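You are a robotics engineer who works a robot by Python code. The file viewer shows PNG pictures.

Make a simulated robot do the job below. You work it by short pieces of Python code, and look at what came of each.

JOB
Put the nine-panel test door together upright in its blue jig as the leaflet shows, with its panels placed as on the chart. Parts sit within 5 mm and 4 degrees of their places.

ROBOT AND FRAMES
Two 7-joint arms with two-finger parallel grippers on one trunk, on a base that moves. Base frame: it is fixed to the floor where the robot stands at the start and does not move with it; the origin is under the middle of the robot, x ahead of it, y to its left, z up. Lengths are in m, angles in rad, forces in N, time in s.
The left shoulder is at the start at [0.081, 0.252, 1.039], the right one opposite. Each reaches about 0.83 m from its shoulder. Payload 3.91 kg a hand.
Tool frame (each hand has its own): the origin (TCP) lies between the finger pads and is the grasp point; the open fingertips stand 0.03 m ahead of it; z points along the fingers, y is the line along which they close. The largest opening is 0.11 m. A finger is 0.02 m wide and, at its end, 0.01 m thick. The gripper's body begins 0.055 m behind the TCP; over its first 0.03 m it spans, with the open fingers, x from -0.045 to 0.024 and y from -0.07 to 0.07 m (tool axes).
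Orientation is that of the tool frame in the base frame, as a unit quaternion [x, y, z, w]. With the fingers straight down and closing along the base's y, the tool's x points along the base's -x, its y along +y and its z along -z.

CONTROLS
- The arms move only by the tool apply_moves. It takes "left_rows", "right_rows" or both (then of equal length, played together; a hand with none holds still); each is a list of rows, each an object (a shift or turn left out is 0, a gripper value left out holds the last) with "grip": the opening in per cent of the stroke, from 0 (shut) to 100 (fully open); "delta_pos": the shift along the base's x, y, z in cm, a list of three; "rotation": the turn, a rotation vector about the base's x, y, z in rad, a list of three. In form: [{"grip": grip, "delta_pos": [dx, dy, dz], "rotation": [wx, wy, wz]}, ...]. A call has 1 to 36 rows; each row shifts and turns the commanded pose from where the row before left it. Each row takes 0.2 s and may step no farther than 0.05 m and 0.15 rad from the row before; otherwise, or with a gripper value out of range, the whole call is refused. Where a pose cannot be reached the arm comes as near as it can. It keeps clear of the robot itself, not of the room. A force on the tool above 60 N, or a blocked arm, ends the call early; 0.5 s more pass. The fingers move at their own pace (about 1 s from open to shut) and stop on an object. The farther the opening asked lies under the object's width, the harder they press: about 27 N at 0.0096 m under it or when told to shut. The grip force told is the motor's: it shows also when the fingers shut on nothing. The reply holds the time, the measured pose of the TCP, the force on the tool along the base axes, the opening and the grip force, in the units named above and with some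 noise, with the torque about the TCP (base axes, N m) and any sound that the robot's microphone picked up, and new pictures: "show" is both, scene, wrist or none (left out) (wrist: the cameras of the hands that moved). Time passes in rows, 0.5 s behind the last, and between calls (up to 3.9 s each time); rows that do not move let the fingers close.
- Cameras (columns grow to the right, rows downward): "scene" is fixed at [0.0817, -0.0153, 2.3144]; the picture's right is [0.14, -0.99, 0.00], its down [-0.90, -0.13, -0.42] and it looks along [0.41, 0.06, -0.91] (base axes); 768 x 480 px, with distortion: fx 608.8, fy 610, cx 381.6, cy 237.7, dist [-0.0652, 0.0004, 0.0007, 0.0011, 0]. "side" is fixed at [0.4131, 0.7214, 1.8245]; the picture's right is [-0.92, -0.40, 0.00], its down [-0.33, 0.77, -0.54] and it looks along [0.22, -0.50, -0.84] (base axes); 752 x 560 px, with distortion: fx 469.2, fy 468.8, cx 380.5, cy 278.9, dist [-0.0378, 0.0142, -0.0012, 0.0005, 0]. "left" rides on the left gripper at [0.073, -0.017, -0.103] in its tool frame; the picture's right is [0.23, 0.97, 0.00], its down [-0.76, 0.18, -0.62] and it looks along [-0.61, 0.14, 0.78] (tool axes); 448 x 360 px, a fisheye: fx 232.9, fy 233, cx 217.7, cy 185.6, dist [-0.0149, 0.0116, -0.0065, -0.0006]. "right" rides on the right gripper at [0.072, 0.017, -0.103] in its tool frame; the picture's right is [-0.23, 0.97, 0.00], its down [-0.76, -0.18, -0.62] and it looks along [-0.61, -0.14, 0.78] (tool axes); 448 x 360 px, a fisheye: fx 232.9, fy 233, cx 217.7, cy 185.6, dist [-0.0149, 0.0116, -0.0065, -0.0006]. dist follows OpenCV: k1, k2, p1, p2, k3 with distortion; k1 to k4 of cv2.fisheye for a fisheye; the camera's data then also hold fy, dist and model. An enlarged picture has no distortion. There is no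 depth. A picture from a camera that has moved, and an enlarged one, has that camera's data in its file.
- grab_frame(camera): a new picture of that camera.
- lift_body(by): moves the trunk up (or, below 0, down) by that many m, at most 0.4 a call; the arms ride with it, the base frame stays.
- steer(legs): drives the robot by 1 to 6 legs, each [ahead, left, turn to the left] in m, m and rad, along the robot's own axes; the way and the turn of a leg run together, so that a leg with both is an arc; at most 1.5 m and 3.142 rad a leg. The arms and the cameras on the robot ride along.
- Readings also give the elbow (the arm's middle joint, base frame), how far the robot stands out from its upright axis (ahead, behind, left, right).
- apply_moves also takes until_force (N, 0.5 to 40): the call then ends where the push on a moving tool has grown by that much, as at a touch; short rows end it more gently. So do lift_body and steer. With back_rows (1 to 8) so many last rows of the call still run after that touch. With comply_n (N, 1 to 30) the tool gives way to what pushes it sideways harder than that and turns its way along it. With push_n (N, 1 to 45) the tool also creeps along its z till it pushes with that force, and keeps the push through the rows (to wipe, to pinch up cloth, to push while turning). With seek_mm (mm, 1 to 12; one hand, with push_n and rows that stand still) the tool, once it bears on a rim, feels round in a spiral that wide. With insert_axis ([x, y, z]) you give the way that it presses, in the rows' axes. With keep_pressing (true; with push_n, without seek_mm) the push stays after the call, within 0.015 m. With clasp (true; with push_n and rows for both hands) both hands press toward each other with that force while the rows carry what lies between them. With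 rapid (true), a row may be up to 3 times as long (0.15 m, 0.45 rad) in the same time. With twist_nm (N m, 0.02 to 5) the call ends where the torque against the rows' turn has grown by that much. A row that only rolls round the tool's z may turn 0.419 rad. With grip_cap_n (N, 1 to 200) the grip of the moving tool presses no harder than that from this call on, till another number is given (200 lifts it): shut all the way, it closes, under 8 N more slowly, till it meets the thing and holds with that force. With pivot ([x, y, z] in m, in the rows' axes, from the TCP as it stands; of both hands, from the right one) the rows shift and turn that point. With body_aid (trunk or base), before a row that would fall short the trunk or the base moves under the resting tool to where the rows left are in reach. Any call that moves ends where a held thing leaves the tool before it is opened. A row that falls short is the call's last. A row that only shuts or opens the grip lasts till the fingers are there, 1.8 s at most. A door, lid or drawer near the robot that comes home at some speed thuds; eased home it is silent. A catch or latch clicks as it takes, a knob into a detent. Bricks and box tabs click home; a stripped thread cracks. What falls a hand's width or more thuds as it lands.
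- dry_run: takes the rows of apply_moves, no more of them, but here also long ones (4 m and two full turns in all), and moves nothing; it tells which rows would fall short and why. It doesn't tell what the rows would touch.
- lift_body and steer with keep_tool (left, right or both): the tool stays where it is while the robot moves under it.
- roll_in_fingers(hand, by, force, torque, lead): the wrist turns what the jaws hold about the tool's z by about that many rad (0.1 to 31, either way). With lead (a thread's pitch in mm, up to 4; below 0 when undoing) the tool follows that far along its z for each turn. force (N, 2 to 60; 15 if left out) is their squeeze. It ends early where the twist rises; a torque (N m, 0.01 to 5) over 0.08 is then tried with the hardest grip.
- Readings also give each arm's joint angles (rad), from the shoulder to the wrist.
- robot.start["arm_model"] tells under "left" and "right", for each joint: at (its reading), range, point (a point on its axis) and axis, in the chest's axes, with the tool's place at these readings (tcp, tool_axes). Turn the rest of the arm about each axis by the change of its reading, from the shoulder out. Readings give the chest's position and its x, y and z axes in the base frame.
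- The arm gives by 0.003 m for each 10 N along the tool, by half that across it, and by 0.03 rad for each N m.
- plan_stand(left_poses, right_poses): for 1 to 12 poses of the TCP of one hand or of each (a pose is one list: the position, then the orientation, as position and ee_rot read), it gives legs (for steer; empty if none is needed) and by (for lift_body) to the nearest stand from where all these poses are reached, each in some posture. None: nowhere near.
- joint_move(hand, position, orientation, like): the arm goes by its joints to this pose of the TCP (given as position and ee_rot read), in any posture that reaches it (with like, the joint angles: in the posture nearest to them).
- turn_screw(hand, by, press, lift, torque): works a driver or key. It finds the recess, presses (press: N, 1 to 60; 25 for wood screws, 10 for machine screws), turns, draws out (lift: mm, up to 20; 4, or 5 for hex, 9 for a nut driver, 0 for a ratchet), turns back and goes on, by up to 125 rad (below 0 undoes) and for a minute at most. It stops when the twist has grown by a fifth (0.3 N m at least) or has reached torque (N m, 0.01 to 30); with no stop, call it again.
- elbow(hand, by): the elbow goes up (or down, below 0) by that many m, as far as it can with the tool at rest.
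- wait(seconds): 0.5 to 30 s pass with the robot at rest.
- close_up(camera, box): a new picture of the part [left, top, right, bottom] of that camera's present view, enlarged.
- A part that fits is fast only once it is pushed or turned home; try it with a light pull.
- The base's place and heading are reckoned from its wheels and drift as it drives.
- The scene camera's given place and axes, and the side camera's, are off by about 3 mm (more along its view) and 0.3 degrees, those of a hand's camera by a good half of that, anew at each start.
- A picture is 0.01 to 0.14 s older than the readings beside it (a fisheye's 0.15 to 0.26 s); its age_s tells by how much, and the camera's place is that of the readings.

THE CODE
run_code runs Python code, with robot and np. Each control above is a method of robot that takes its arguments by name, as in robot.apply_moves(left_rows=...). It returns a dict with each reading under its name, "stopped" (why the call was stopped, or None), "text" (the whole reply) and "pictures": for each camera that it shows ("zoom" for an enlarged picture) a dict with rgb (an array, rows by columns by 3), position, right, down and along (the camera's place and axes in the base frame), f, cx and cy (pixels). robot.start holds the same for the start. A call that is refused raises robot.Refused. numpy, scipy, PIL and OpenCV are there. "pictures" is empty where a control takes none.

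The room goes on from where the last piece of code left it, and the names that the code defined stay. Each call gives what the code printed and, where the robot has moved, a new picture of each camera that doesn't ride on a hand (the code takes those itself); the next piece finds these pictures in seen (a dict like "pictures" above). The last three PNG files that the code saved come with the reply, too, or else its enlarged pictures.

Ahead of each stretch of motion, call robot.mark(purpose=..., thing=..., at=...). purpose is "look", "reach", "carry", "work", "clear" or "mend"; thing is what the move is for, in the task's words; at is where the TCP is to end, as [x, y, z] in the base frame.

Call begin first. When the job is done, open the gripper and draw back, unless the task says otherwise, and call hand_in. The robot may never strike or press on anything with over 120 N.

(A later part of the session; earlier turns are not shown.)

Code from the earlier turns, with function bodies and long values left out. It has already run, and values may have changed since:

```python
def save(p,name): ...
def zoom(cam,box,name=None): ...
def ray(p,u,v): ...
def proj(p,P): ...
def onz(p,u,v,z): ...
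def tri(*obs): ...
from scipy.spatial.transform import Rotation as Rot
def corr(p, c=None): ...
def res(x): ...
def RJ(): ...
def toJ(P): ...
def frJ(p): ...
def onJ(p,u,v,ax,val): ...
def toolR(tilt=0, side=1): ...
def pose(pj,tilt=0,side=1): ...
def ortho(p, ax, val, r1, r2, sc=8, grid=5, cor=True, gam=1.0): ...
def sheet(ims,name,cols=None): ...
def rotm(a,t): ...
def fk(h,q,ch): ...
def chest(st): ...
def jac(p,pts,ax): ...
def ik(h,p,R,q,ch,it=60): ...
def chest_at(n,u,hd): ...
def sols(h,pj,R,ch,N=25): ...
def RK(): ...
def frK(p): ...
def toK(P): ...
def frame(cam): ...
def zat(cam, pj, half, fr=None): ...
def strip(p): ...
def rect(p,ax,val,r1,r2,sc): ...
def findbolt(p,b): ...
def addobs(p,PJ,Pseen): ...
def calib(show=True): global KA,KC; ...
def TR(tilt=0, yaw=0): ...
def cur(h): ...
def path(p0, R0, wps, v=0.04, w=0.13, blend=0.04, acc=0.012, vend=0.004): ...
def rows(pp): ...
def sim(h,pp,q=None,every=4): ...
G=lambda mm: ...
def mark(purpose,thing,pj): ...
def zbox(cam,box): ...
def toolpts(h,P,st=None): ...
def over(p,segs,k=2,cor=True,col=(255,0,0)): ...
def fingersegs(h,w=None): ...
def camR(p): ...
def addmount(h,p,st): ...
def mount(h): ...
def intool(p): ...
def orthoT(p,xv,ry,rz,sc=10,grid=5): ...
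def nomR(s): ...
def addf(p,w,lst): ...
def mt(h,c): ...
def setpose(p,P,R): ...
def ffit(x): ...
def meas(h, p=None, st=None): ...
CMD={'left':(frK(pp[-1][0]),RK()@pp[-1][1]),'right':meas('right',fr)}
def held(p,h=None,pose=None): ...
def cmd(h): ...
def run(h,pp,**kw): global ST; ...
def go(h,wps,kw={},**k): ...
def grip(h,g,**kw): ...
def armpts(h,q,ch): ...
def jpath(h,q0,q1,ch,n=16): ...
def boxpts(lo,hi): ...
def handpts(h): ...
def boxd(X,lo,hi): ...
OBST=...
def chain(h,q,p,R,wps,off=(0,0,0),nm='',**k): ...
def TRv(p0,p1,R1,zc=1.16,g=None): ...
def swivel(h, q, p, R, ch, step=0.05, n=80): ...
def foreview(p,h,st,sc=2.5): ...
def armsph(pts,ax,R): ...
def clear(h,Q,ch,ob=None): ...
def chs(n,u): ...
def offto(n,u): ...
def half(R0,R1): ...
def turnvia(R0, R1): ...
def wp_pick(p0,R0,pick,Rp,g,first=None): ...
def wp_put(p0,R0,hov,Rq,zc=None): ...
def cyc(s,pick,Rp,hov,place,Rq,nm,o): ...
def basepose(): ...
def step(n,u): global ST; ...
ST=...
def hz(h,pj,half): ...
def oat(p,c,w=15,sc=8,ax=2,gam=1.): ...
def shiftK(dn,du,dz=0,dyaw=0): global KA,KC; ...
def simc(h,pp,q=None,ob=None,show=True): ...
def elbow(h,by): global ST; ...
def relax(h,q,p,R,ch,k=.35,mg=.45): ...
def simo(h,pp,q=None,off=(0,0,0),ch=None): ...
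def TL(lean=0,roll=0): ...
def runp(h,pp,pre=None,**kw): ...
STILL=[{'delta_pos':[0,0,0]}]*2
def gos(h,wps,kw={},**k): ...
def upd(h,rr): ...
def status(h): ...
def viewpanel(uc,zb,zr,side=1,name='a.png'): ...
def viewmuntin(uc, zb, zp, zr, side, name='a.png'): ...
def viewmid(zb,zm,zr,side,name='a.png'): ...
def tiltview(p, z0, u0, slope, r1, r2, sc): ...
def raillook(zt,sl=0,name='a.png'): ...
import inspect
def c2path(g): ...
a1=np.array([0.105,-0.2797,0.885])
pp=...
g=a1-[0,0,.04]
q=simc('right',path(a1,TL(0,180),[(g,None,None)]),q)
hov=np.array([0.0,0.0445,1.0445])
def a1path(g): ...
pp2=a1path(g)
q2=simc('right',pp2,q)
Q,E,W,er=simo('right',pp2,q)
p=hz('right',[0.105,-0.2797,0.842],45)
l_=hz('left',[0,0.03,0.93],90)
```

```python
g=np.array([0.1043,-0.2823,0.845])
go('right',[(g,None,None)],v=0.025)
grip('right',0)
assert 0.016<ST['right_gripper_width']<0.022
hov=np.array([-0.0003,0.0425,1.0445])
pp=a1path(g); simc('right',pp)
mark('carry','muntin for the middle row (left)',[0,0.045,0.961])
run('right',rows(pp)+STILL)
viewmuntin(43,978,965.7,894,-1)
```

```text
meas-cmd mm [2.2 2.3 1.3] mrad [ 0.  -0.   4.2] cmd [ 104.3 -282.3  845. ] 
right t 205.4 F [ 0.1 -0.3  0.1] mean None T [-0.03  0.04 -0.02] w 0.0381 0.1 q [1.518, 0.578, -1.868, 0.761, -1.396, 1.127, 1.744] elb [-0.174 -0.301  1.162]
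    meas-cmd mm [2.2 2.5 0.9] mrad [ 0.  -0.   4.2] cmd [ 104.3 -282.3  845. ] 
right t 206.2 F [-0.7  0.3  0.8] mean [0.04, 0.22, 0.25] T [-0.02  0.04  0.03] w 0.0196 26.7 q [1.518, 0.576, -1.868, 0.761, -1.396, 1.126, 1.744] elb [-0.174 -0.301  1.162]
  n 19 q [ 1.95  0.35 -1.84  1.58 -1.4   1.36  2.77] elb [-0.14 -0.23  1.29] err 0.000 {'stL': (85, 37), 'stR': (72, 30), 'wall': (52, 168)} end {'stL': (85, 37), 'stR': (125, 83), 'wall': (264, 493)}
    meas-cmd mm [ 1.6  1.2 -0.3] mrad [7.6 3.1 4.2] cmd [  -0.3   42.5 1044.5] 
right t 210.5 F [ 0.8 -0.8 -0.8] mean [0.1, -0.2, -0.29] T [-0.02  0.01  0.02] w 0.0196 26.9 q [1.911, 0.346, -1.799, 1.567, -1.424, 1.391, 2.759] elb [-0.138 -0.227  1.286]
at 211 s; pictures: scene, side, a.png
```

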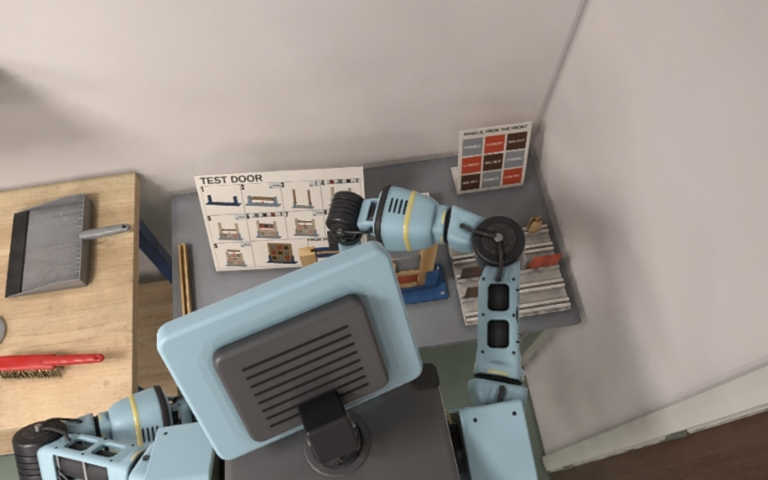

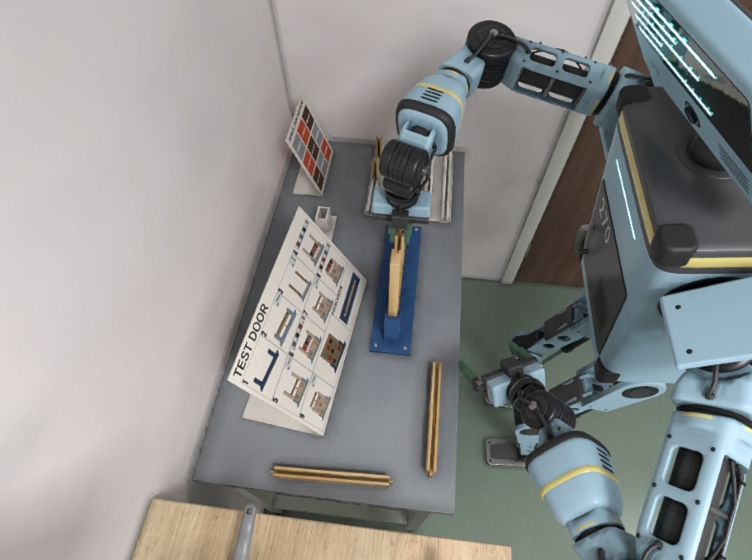

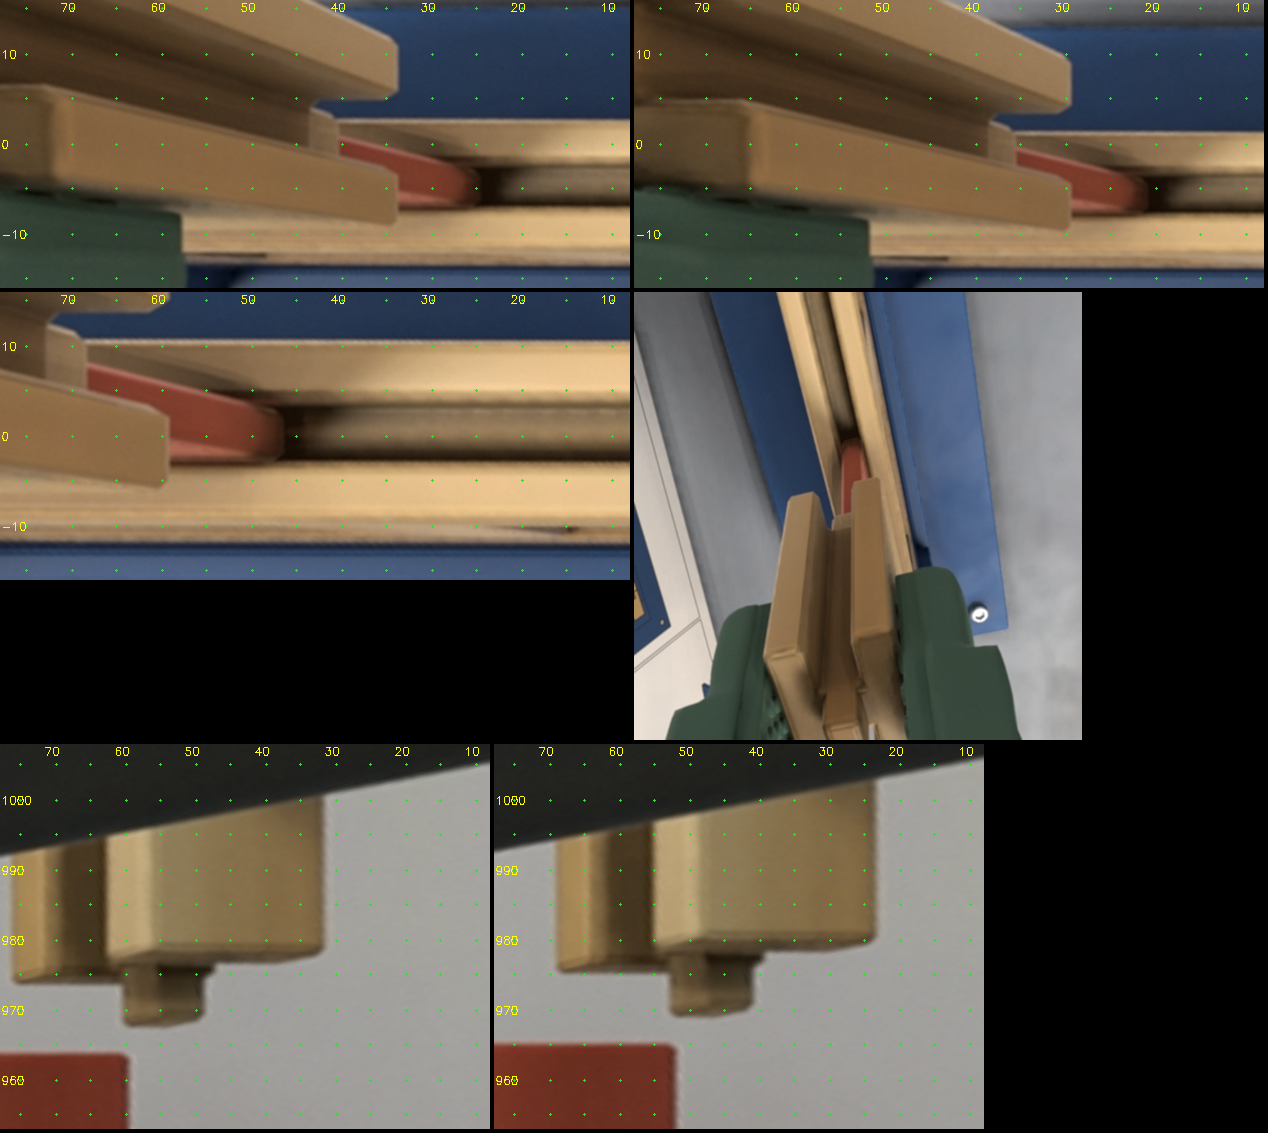

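```python
go('right',[([-0.0003,0.0432,1.038],None,None),([-0.0003,0.0432,0.972],None,None),([-0.0003,0.0447,0.9645],None,None),([-0.0003,0.0447,0.958],None,None)],kw=dict(until_force=4),v=0.012,blend=0.003,acc=0.003,vend=0.002)
l_=hz('left',[0,0.01,0.93],75); p=hz('right',[0,0.03,0.9],50)
sheet([ortho(l_,0,-10,(-70,80),(875,985),7),ortho(p,2,894,(0,70),(-16,16),9)],'a.png',1)
```

```text
!! stopped: stopped in row 10 (right hand): the force on the tool changed by as much as was asked; the commanded pose now  of 10
   row fraction 0.21 row mm [ 0.   0.  -3.3]
    meas-cmd mm [3.1 2.1 0.3] mrad [7.6 3.1 4.2] cmd [ -0.3  44.7 960.6] 
right t 214.8 F [ 0.  -0.5  0.2] mean None T [-0.01 -0.03 -0.02] w 0.0196 26.4 q [1.789, 0.309, -1.887, 1.515, -1.522, 1.262, 2.763] elb [-0.13  -0.218  1.242]
at 215 s; pictures: scene, side, a.png
```

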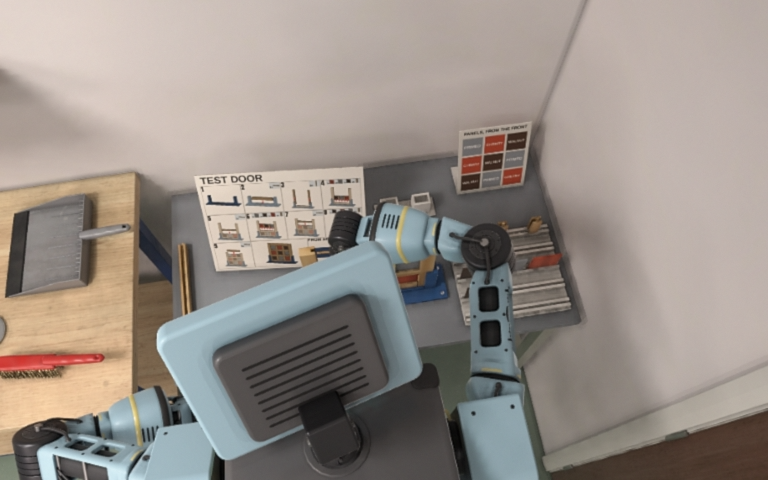

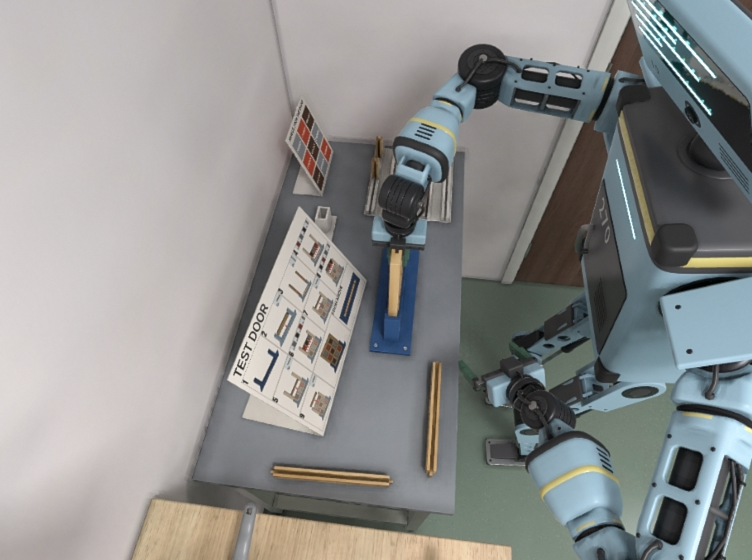

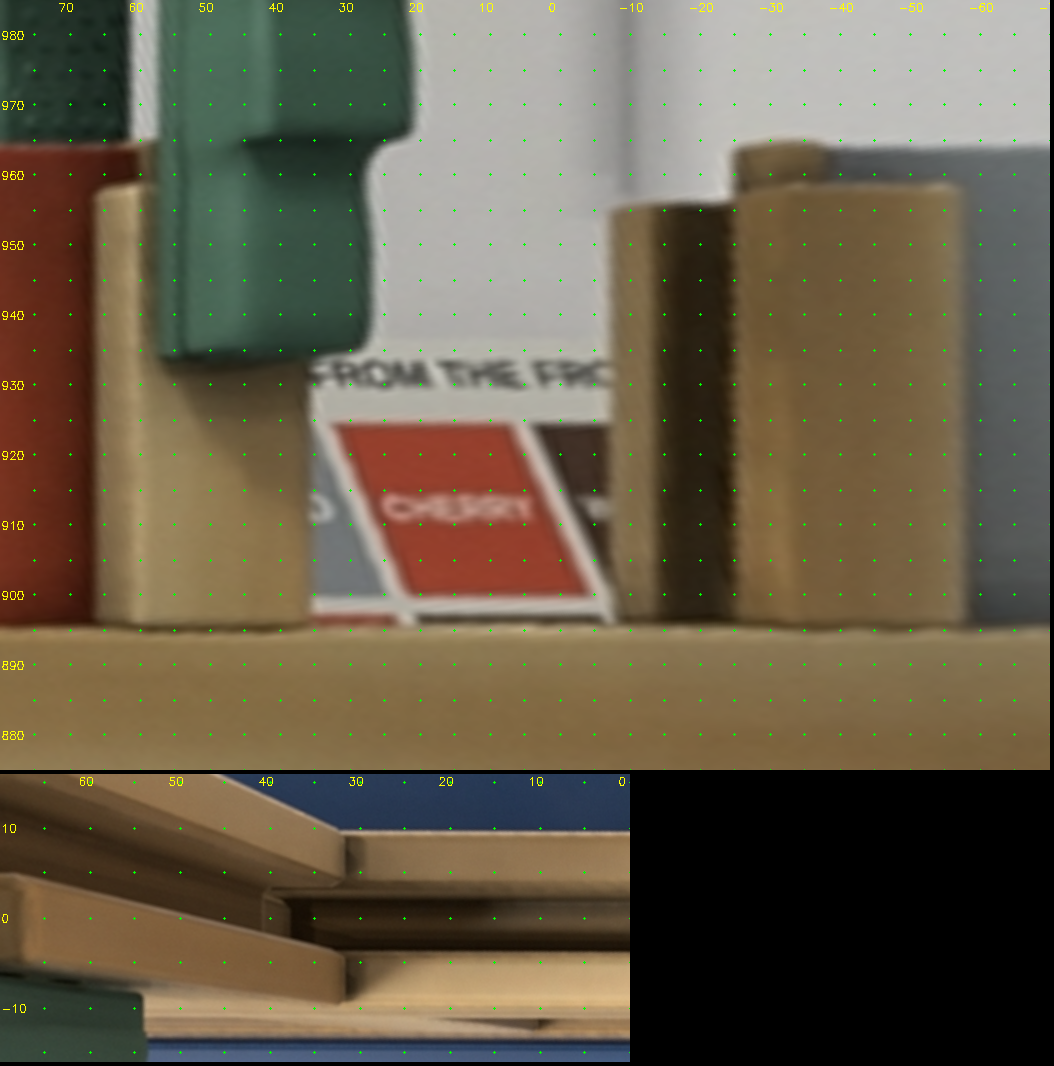

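```python
LN=6
w2=np.array([-0.060,-0.280-0.002+0.0013,0.885])
pp=path(*cmd('right'),[([-0.0003,0.044,1.018],TL(0,180),None),([-0.125,0.01,1.018],TL(2,155),G(32)),([-0.125,-0.2,0.99],TL(4,163),None),([w2[0],w2[1],0.925],TL(LN,180),None),(w2,None,None)],v=0.045,blend=0.04)
q=simc('right',pp); print([ (p[0]*1000).round(0) for p in pp[:6]]); Q,E,W,er=simo('right',pp); print(Q[:,6].round(2))
g=w2-[0,0,.042]
q=simc('right',path(w2,TL(LN,180),[(g,None,None)]),q)
hov=np.array([-0.0003,0.0005,1.052])
def w2path(g): return path(g,TL(LN,180),[(g+[0,0,.06],TL(LN,180),None),([-0.128,-0.21,1.0],TL(LN,165),None),([-0.125,-0.02,1.06],TL(LN,158),None),(hov+[0,0,.01],TL(LN,180),None),(hov,None,None)],v=0.045,blend=0.035)
pp2=w2path(g); q2=simc('right',pp2,q); Q,E,W,er=simo('right',pp2,q); print(Q[:,6].round(2)); print([ (p[0]*1000).round(0) for p in pp2[:8]])
simc('right',path(hov,TL(LN,180),[([0.0,0.0,0.962],None,None)]),q2)
```

```text
n 16 q [ 1.7   1.08 -2.02  1.79 -1.8   1.17  2.35] elb [-0.28 -0.42  1.22] err 0.000 {'stL': (36, 30), 'stR': (63, 25), 'wall': (60, 180)} end {'stL': (335, 342), 'stR': (68, 61), 'wall': (69, 180)}
[array([ -0.,  45., 961.]), array([ -0.,  45., 972.]), array([  -2.,   44., 1000.]), array([ -25.,   37., 1018.]), array([ -59.,   28., 1018.]), array([ -94.,   18., 1018.])]
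[2.78 2.78 2.78 2.76 2.74 2.72 2.67 2.65 2.59 2.51 2.42 2.35 2.35 2.35 2.35 2.35 2.35]
  n 3 q [ 1.6   1.04 -2.    1.71 -1.85  1.09  2.36] elb [-0.27 -0.41  1.2 ] err 0.000 {'stL': (335, 342), 'stR': (68, 61), 'wall': (69, 180)} end {'stL': (335, 342), 'stR': (69, 61), 'wall': (78, 180)}
  n 15 q [ 1.97  0.4  -1.86  1.62 -1.42  1.45  2.75] elb [-0.15 -0.25  1.3 ] err 0.000 {'stL': (108, 73), 'stR': (67, 27), 'wall': (57, 180)} end {'stL': (108, 73), 'stR': (122, 77), 'wall': (245, 461)}
[2.36 2.36 2.35 2.35 2.36 2.37 2.42 2.51 2.59 2.66 2.68 2.72 2.73 2.74 2.75 2.75]
[array([ -60., -281.,  843.]), array([ -60., -281.,  855.]), array([ -60., -280.,  883.]), array([ -72., -268.,  921.]), array([ -94., -246.,  951.]), array([-115., -224.,  981.]), array([-127., -191., 1005.]), array([-127., -150., 1019.])]
  n 5 q [ 1.84  0.37 -1.96  1.58 -1.53  1.31  2.76] elb [-0.14 -0.24  1.26] err 0.000 {'stL': (65, 62), 'stR': (54, 32), 'wall': (245, 461)} end {'stL': (65, 62), 'stR': (54, 32), 'wall': (252, 461)}
at 215 s; pictures: none, as the robot has not moved
```

```python
mark('reach','walnut panel for the middle row (middle)',w2-[0,0,.042])
run('right',[{'grip':G(42)}]+rows(pp)+STILL[:1])
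p=hz('right',[-0.060,-0.29,0.843],70); l_=hz('left',[0,0.01,0.93],75)
sheet([ortho(p,2,843,(-332,-232),(-80,-40),9,gam=.7),p['rgb'],ortho(l_,0,-10,(-70,80),(875,985),7)],'a.png',2)
```

```text
meas-cmd mm [1.7 3.2 0.5] mrad [-0.5  4.7  4.4] cmd [ -60.  -280.7  885. ] 
right t 218.8 F [ 0.4 -0.  -0.5] mean None T [ 0.03 -0.03 -0.03] w 0.0318 0.1 q [1.772, 1.051, -2.112, 1.777, -1.766, 1.126, 2.36] elb [-0.267 -0.42   1.23 ]
at 219 s; pictures: scene, side, a.png
```

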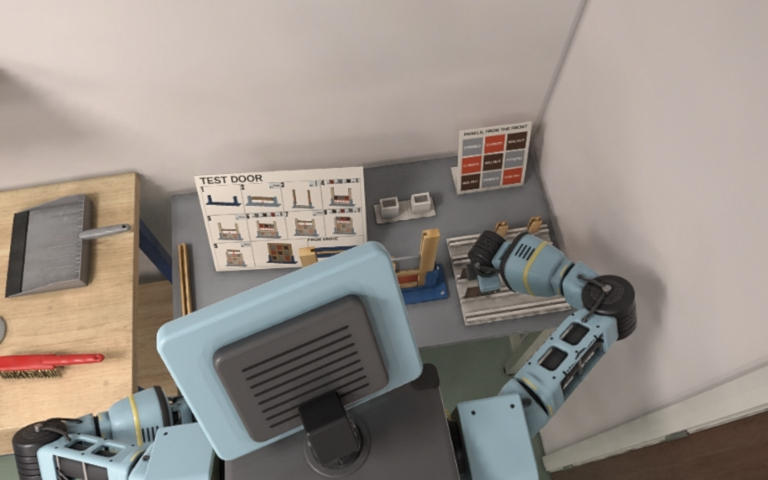

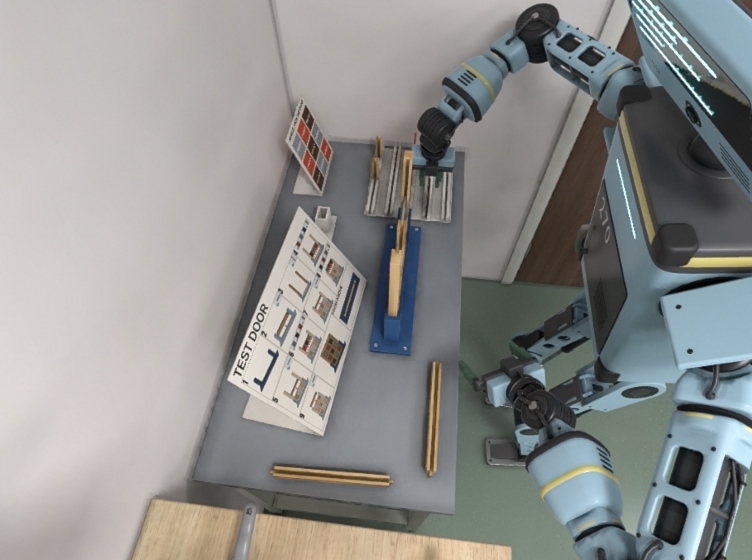

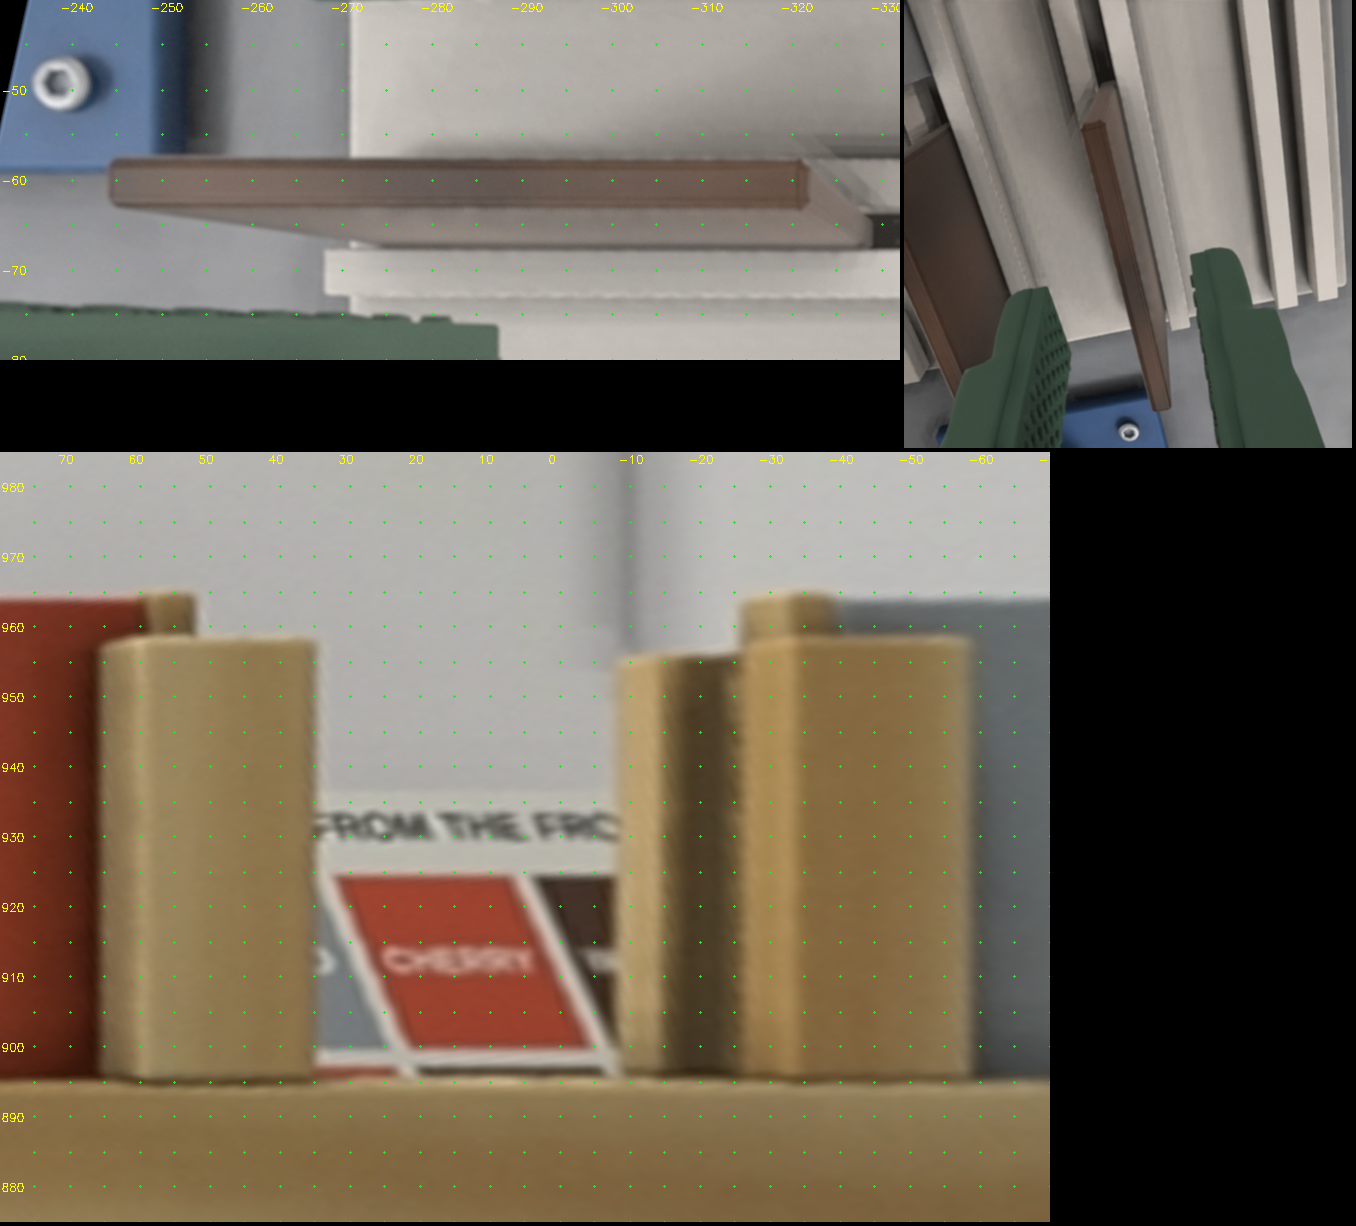

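```python
g=np.array([-0.0603,-0.2817,0.843])
go('right',[(g,None,None)],v=0.025)
grip('right',0)
assert 0.003<ST['right_gripper_width']<0.007
hov=np.array([-0.0003,-0.0008,1.052])
pp=w2path(g); simc('right',pp)
mark('carry','walnut panel for the middle row (middle)',[0,-0.001,0.964])
run('right',rows(pp)+STILL)
viewmid(973,958.5,894,-1)
```

```text
meas-cmd mm [2.2 2.2 1. ] mrad [-0.5  4.7  4.4] cmd [ -60.3 -281.7  843. ] 
right t 219.8 F [-0.2 -0.  -0.1] mean None T [-0.01 -0.01 -0.03] w 0.0318 0.0 q [1.674, 1.005, -2.115, 1.7, -1.803, 1.042, 2.368] elb [-0.26 -0.41  1.21]
    meas-cmd mm [1.9 2.8 1.3] mrad [-0.5  4.7  4.4] cmd [ -60.3 -281.7  843. ] 
right t 220.6 F [ 1.  -0.1  0.2] mean [-0.1, -0.31, -0.22] T [0.   0.   0.03] w 0.005 26.6 q [1.674, 1.007, -2.115, 1.702, -1.806, 1.042, 2.37] elb [-0.26  -0.407  1.211]
  n 15 q [ 1.99  0.4  -1.89  1.61 -1.41  1.43  2.74] elb [-0.15 -0.24  1.31] err 0.000 {'stL': (109, 74), 'stR': (68, 27), 'wall': (58, 179)} end {'stL': (109, 74), 'stR': (124, 76), 'wall': (245, 460)}
    meas-cmd mm [ 2.1  2.3 -0.2] mrad [ 3.1 -0.4  0.2] cmd [  -0.3   -0.8 1052. ] 
right t 224.2 F [-0.5 -1.2 -1.3] mean [0.17, -0.06, -0.26] T [-0.01  0.03  0.01] w 0.005 27.1 q [1.977, 0.398, -1.864, 1.613, -1.421, 1.45, 2.744] elb [-0.146 -0.244  1.299]
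at 224 s; pictures: scene, side, a.png
```

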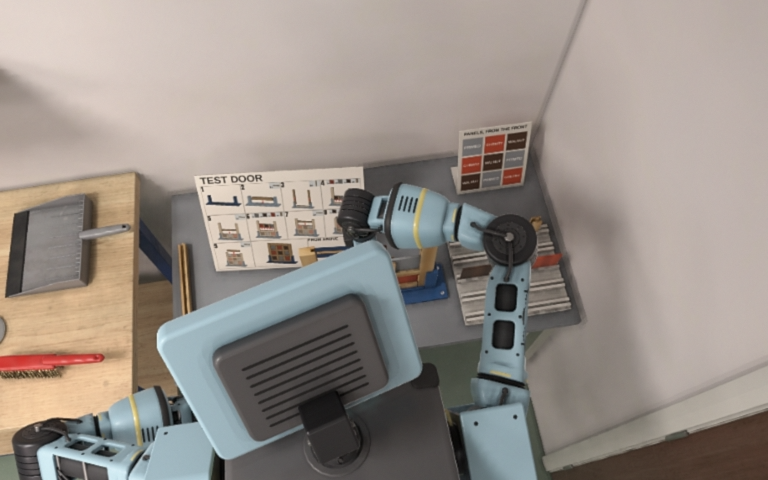

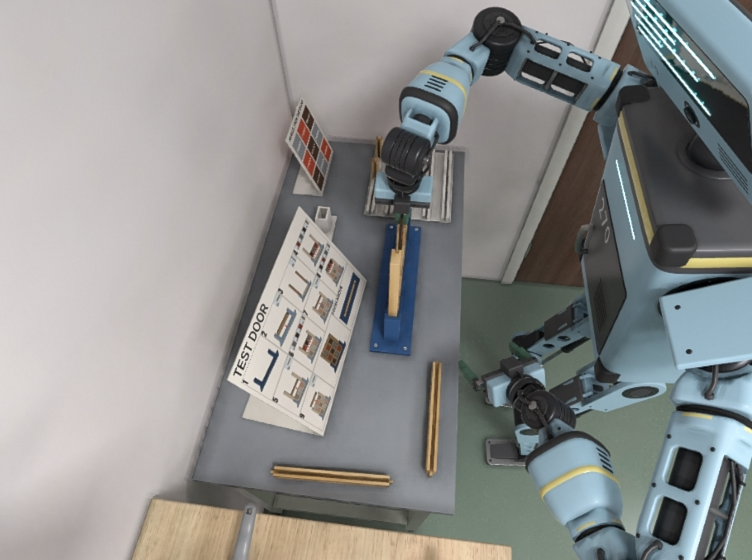

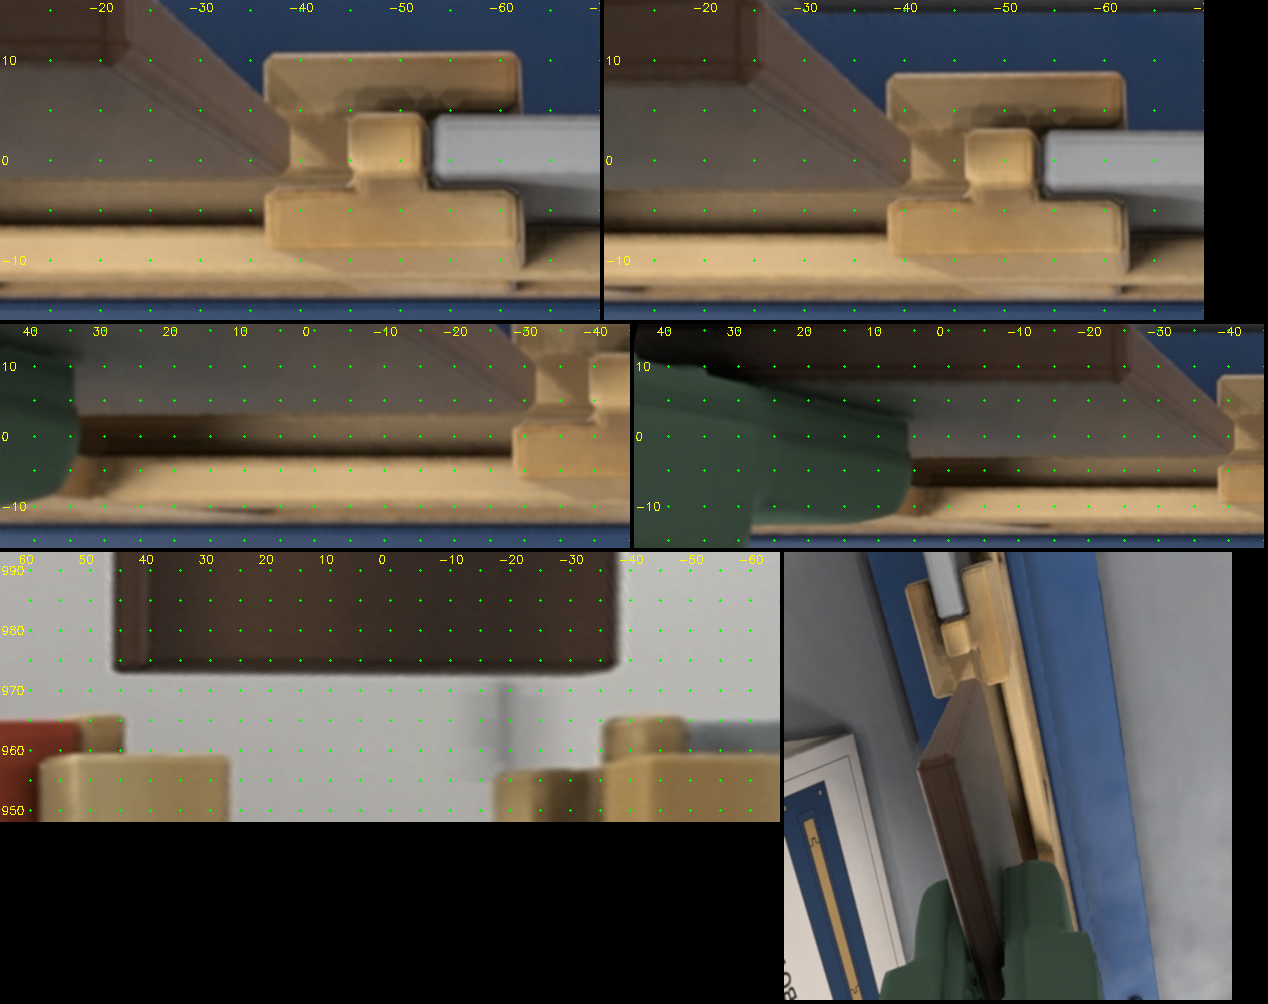

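```python
go('right',[([0.0004,-0.0016,1.046],None,None),([0.0004,-0.0016,0.9615],None,None)],kw=dict(until_force=4),v=0.012,blend=0.003,acc=0.003,vend=0.002)
l_=hz('left',[0,0.01,0.93],90); p=hz('right',[0,-0.04,0.96],60)
sheet([ortho(l_,0,-10,(-130,140),(870,990),5),ortho(p,2,966,(-90,-10),(-16,16),9)],'a.png',1)
```

```text
!! stopped: stopped in row 10 (right hand): the force on the tool changed by as much as was asked; the commanded pose now  of 10
   row fraction 0.24 row mm [ 0.   0.  -3.4]
    meas-cmd mm [ 1.9  1.9 -0. ] mrad [1.9 1.2 0.2] cmd [  0.4  -1.6 964.1] 
right t 228.7 F [-0.4 -0.9  0.1] mean None T [-0.04 -0.01  0.  ] w 0.005 27.5 q [1.831, 0.372, -1.932, 1.567, -1.545, 1.33, 2.756] elb [-0.138 -0.237  1.253]
at 229 s; pictures: scene, side, a.png
```

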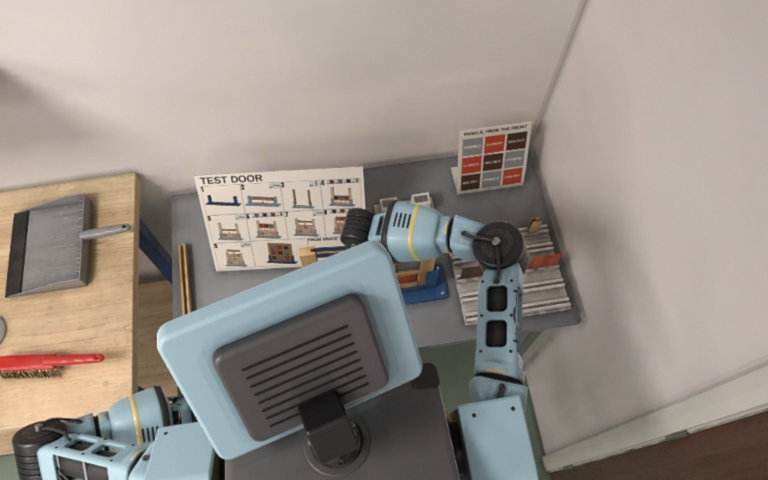

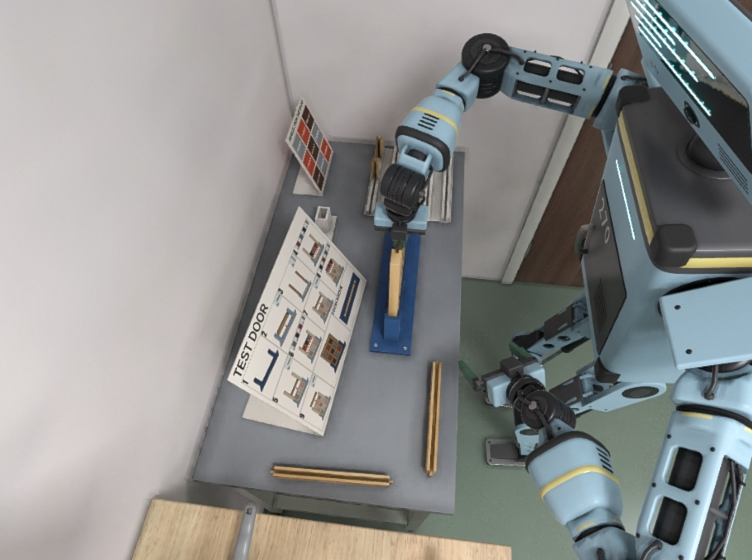

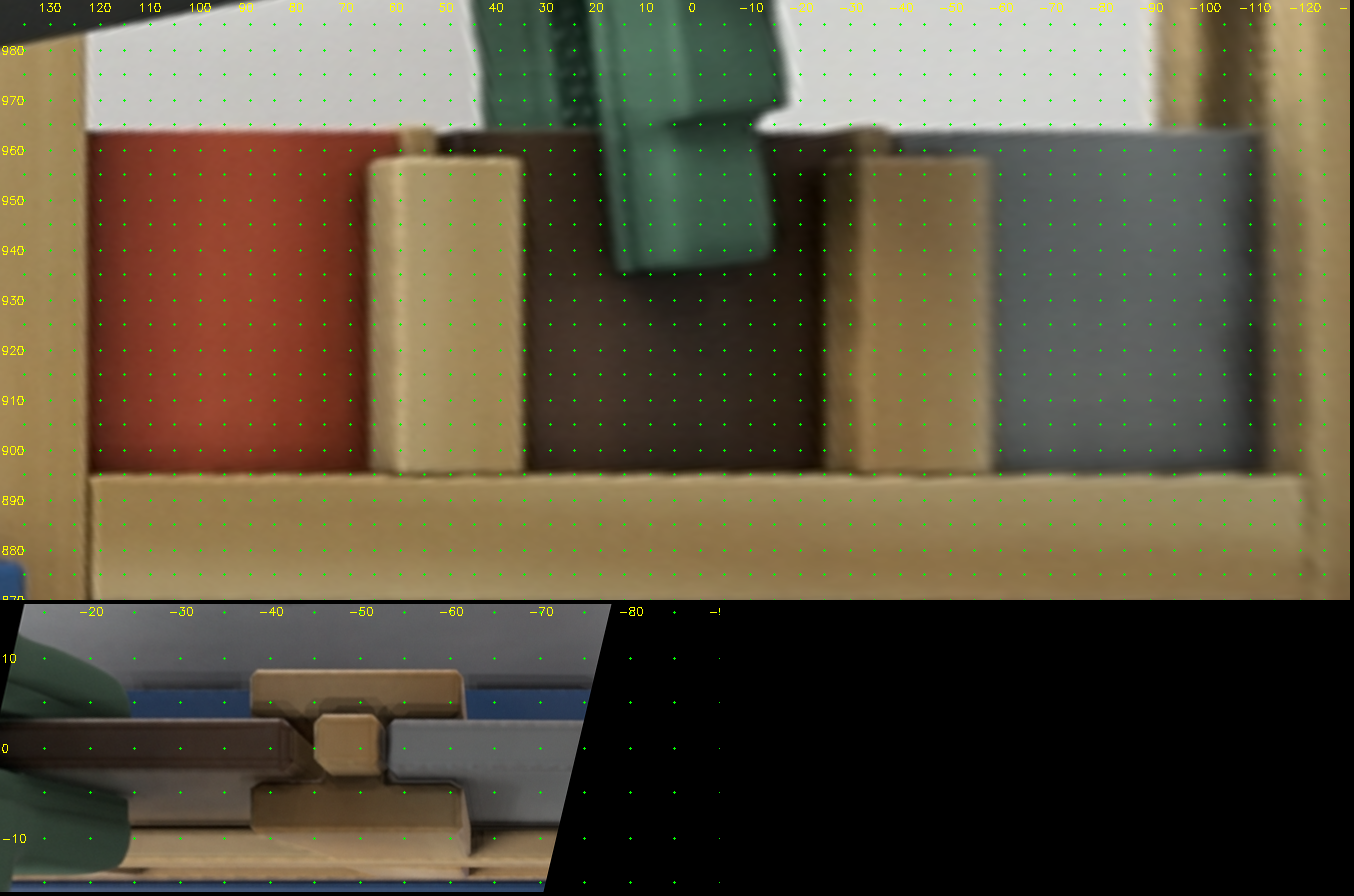

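```python
ms=[meas('left',frame('left')) for i in range(6)]
Pm=np.mean([m[0] for m in ms],0); Rm=Rot.from_matrix([m[1] for m in ms]).mean().as_matrix()
print([((m[0]-CMD['left'][0])@RK()*1000).round(1) for m in ms]); print((Rot.from_matrix(Rm@CMD['left'][1].T).as_rotvec()@RK()*1000).round(1))
print('cams J',toJ(frame('scene')['position']),toJ(frame('side')['position']))
s1=zat('scene',[0.09,0.50,0.78],62); d1=zat('side',[0.09,0.50,0.78],70)
sheet([ortho(s1,2,783.5,(470,530),(-50,235),3.2),ortho(d1,2,783.5,(470,530),(-50,235),3.2),s1['rgb'],d1['rgb']],'a.png')
e1=zat('side',[-0.03,0.4955,0.78],16); e2=zat('side',[0.2133,0.505,0.78],16); e3=zat('scene',[0.2133,0.505,0.78],14)
sheet([oat(e1,[-0.03,0.4955,0.7835],22,10),oat(e2,[0.2133,0.505,0.7835],22,10),oat(e3,[0.2133,0.505,0.7835],22,10)],'b.png')
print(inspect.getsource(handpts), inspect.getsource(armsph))
```

```text
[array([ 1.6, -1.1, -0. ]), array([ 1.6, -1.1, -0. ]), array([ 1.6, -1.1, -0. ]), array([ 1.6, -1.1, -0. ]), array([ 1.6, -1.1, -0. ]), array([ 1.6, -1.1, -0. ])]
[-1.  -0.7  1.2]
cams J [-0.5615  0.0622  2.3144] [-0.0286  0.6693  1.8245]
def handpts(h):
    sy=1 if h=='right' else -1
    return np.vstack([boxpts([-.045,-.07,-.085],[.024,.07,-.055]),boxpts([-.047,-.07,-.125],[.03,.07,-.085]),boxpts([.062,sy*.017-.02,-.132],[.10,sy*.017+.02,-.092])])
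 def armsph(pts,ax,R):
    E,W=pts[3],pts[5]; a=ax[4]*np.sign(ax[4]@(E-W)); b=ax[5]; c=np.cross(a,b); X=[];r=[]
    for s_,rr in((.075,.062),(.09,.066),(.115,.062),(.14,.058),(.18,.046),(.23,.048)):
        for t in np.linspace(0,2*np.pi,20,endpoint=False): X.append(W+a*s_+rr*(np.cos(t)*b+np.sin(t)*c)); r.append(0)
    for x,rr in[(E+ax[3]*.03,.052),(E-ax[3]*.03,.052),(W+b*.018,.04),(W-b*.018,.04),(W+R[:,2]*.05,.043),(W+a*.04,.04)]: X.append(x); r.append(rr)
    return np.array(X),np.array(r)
at 229 s; pictures: a.png, b.png
```

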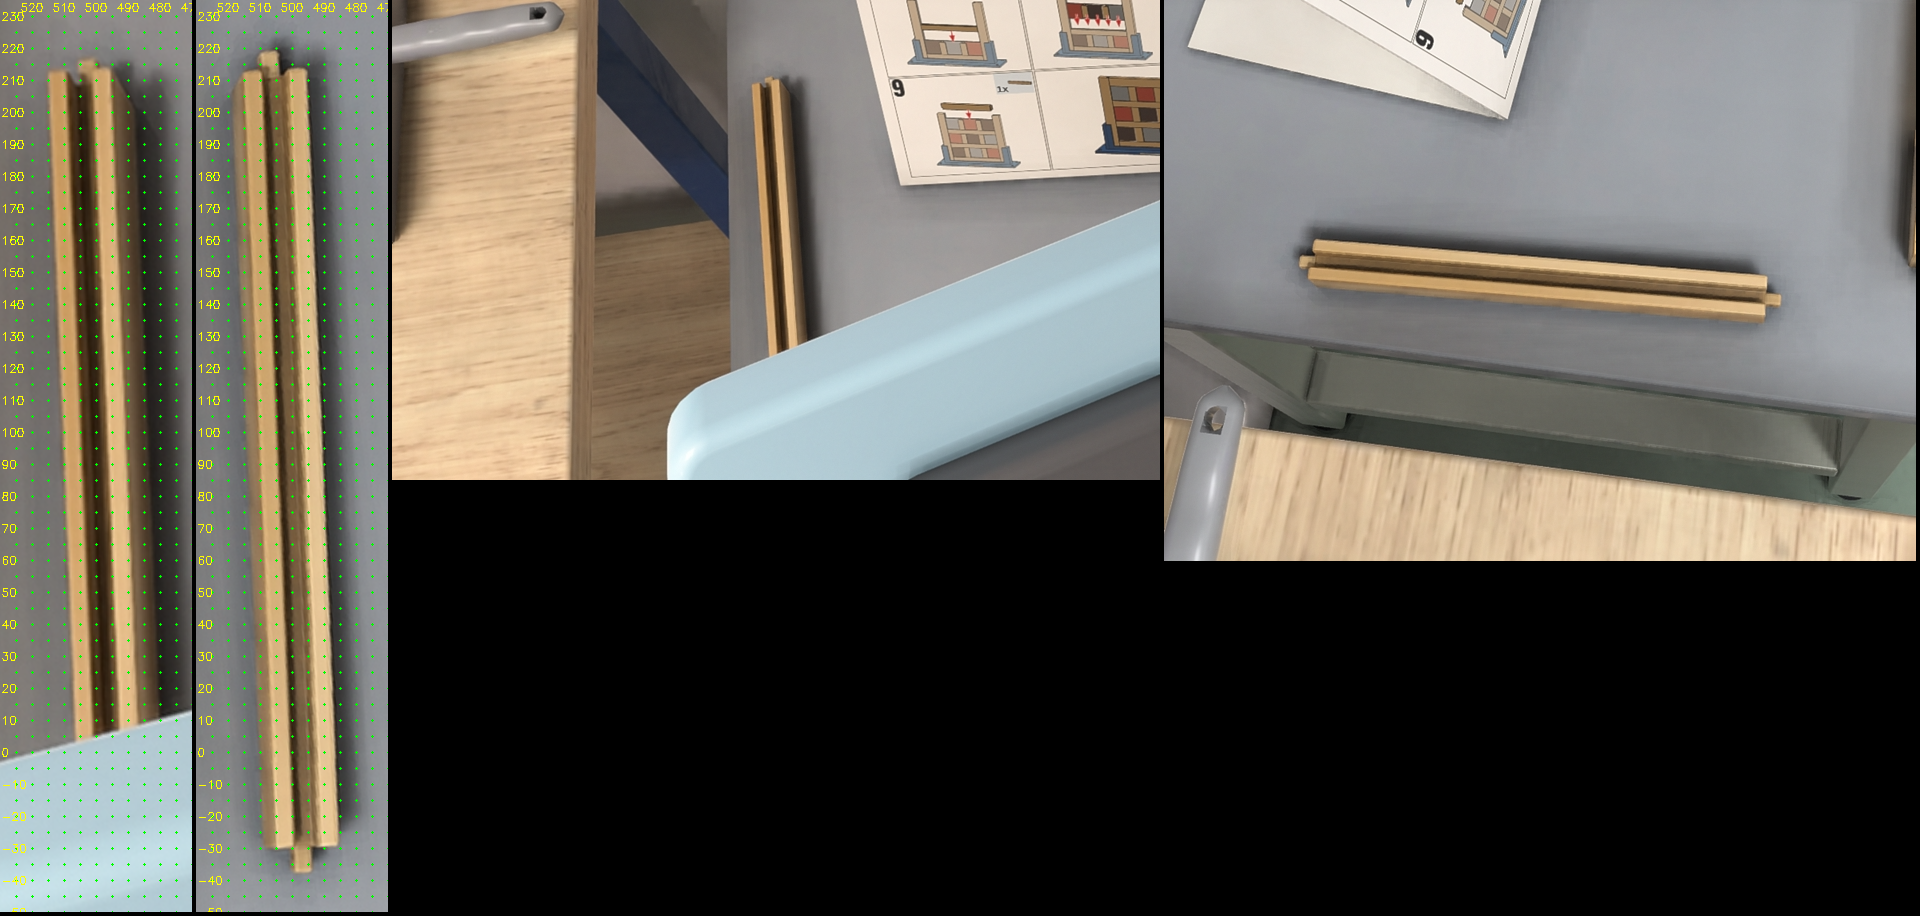

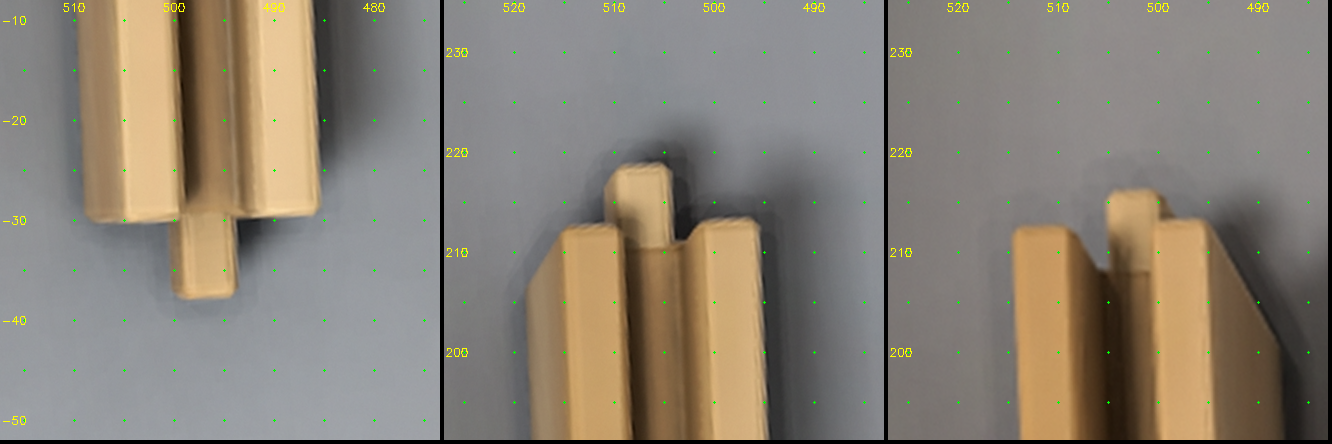

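```python
Rz=lambda a: Rot.from_euler('z',a,degrees=True).as_matrix()
OB2=dict(OBST,bench=([-0.3,0.598,0.0],[0.6,1.5,0.879]),leaf=([0.1,-0.016,0.757],[0.3,0.415,1.02]))
print(cmd('left')[0])
for LN,off in((12,0.02),(16,0.028)):
    dirn=np.array([np.cos(np.radians(2.36)),np.sin(np.radians(2.36)),0])
    g=np.array([0.0916,0.5002,0.7905])+dirn*off; Rg=TR(LN,92.36)
    pp=path(*cmd('left'),[([-0.1,0.42,0.92],TR(30,65),G(44)),(g+[-0.005,0,.085],Rg,None),(g+[0,0,.04],None,None)],v=0.045)
    q=simc('left',pp,ob=OB2); q=simc('left',path(g+[0,0,.04],Rg,[(g,None,None)]),q,ob=OB2)
    hov=np.array([0,-off,1.115])
    pp2=path(g,Rg,[(g+[0,0,.06],Rg,None),([-0.03,0.44,1.03],TR(LN,80),None),([-0.05,0.3,1.16],TR(LN,40),None),([-0.01,0.05,1.16],TR(LN,3),None),(hov+[0,0,.02],TR(LN,0),None),(hov,None,None)],v=0.045)
    q=simc('left',pp2,q,ob=OB2)
    q=simc('left',path(hov,TR(LN,0),[([0,-off,0.991],None,None)]),q,ob=OB2)
    print()
WP=np.array([-0.13,-0.245,1.07])
pp=path(*cmd('right'),[([0.0004,-0.0016,1.02],TL(6,180),None),([-0.128,-0.03,1.04],TL(4,160),None),(WP,TL(0,165),None)],v=0.045)
simc('right',pp)
```

```text
[-0.2201  0.2598  0.9099]
  n 15 q [ 1.48  0.69 -1.82  0.98  1.53 -0.89  0.39] elb [-0.2   0.55  1.16] err 0.000 {'stL': (271, 214), 'stR': (507, 455), 'wall': (869, 795), 'bench': (89, 28), 'leaf': (35, 8)} end {'stL': (288, 274), 'stR': (567, 552), 'wall': (993, 979), 'bench': (89, 28), 'leaf': (35, 16)}
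  n 3 q [ 1.39  0.62 -1.8   0.83  1.57 -0.83  0.32] elb [-0.19  0.53  1.13] err 0.000 {'stL': (288, 274), 'stR': (566, 552), 'wall': (993, 979), 'bench': (66, 25), 'leaf': (34, 16)} end {'stL': (288, 274), 'stR': (566, 552), 'wall': (993, 979), 'bench': (66, 25), 'leaf': (34, 16)}
  n 23 q [ 1.92 -0.11 -1.62  1.11  1.82 -1.38 -0.36] elb [-0.13  0.3   1.29] err 0.000 {'stL': (152, 103), 'stR': (170, 116), 'wall': (517, 498), 'bench': (66, 25), 'leaf': (34, 0)} end {'stL': (152, 103), 'stR': (170, 116), 'wall': (517, 498), 'bench': (435, 586), 'leaf': (209, 146)}
  n 6 q [ 1.72 -0.11 -1.73  1.11  1.68 -1.22 -0.37] elb [-0.13  0.29  1.22] err 0.000 {'stL': (44, 20), 'stR': (95, 69), 'wall': (517, 498), 'bench': (382, 532), 'leaf': (104, 35)} end {'stL': (44, 20), 'stR': (95, 69), 'wall': (517, 498), 'bench': (382, 532), 'leaf': (104, 35)}

  n 15 q [ 1.47  0.7  -1.82  1.    1.48 -0.82  0.43] elb [-0.2   0.56  1.16] err 0.000 {'stL': (272, 214), 'stR': (507, 455), 'wall': (869, 795), 'bench': (87, 28), 'leaf': (38, 8)} end {'stL': (287, 274), 'stR': (566, 553), 'wall': (993, 979), 'bench': (87, 28), 'leaf': (38, 16)}
  n 3 q [ 1.39  0.63 -1.8   0.86  1.52 -0.76  0.36] elb [-0.2   0.53  1.13] err 0.000 {'stL': (287, 274), 'stR': (566, 552), 'wall': (993, 979), 'bench': (65, 25), 'leaf': (37, 16)} end {'stL': (287, 274), 'stR': (566, 553), 'wall': (993, 979), 'bench': (65, 25), 'leaf': (37, 16)}
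  n 23 q [ 1.9  -0.09 -1.6   1.14  1.81 -1.33 -0.36] elb [-0.13  0.3   1.29] err 0.000 {'stL': (147, 96), 'stR': (169, 116), 'wall': (518, 494), 'bench': (65, 25), 'leaf': (37, 0)} end {'stL': (147, 96), 'stR': (169, 116), 'wall': (518, 494), 'bench': (427, 585), 'leaf': (207, 144)}
  n 6 q [ 1.7  -0.1  -1.71  1.13  1.68 -1.16 -0.37] elb [-0.13  0.3   1.22] err 0.000 {'stL': (40, 18), 'stR': (96, 65), 'wall': (518, 494), 'bench': (375, 533), 'leaf': (102, 34)} end {'stL': (40, 18), 'stR': (96, 65), 'wall': (518, 494), 'bench': (375, 533), 'leaf': (102, 34)}

  n 12 q [ 2.17  1.32 -1.97  2.2  -1.49  1.51  2.17] elb [-0.35 -0.46  1.28] err 0.000 {'stL': (67, 63), 'stR': (53, 30), 'wall': (38, 199)} end {'stL': (363, 314), 'stR': (151, 79), 'wall': (38, 199)}
at 229 s; pictures: none, as the robot has not moved
```

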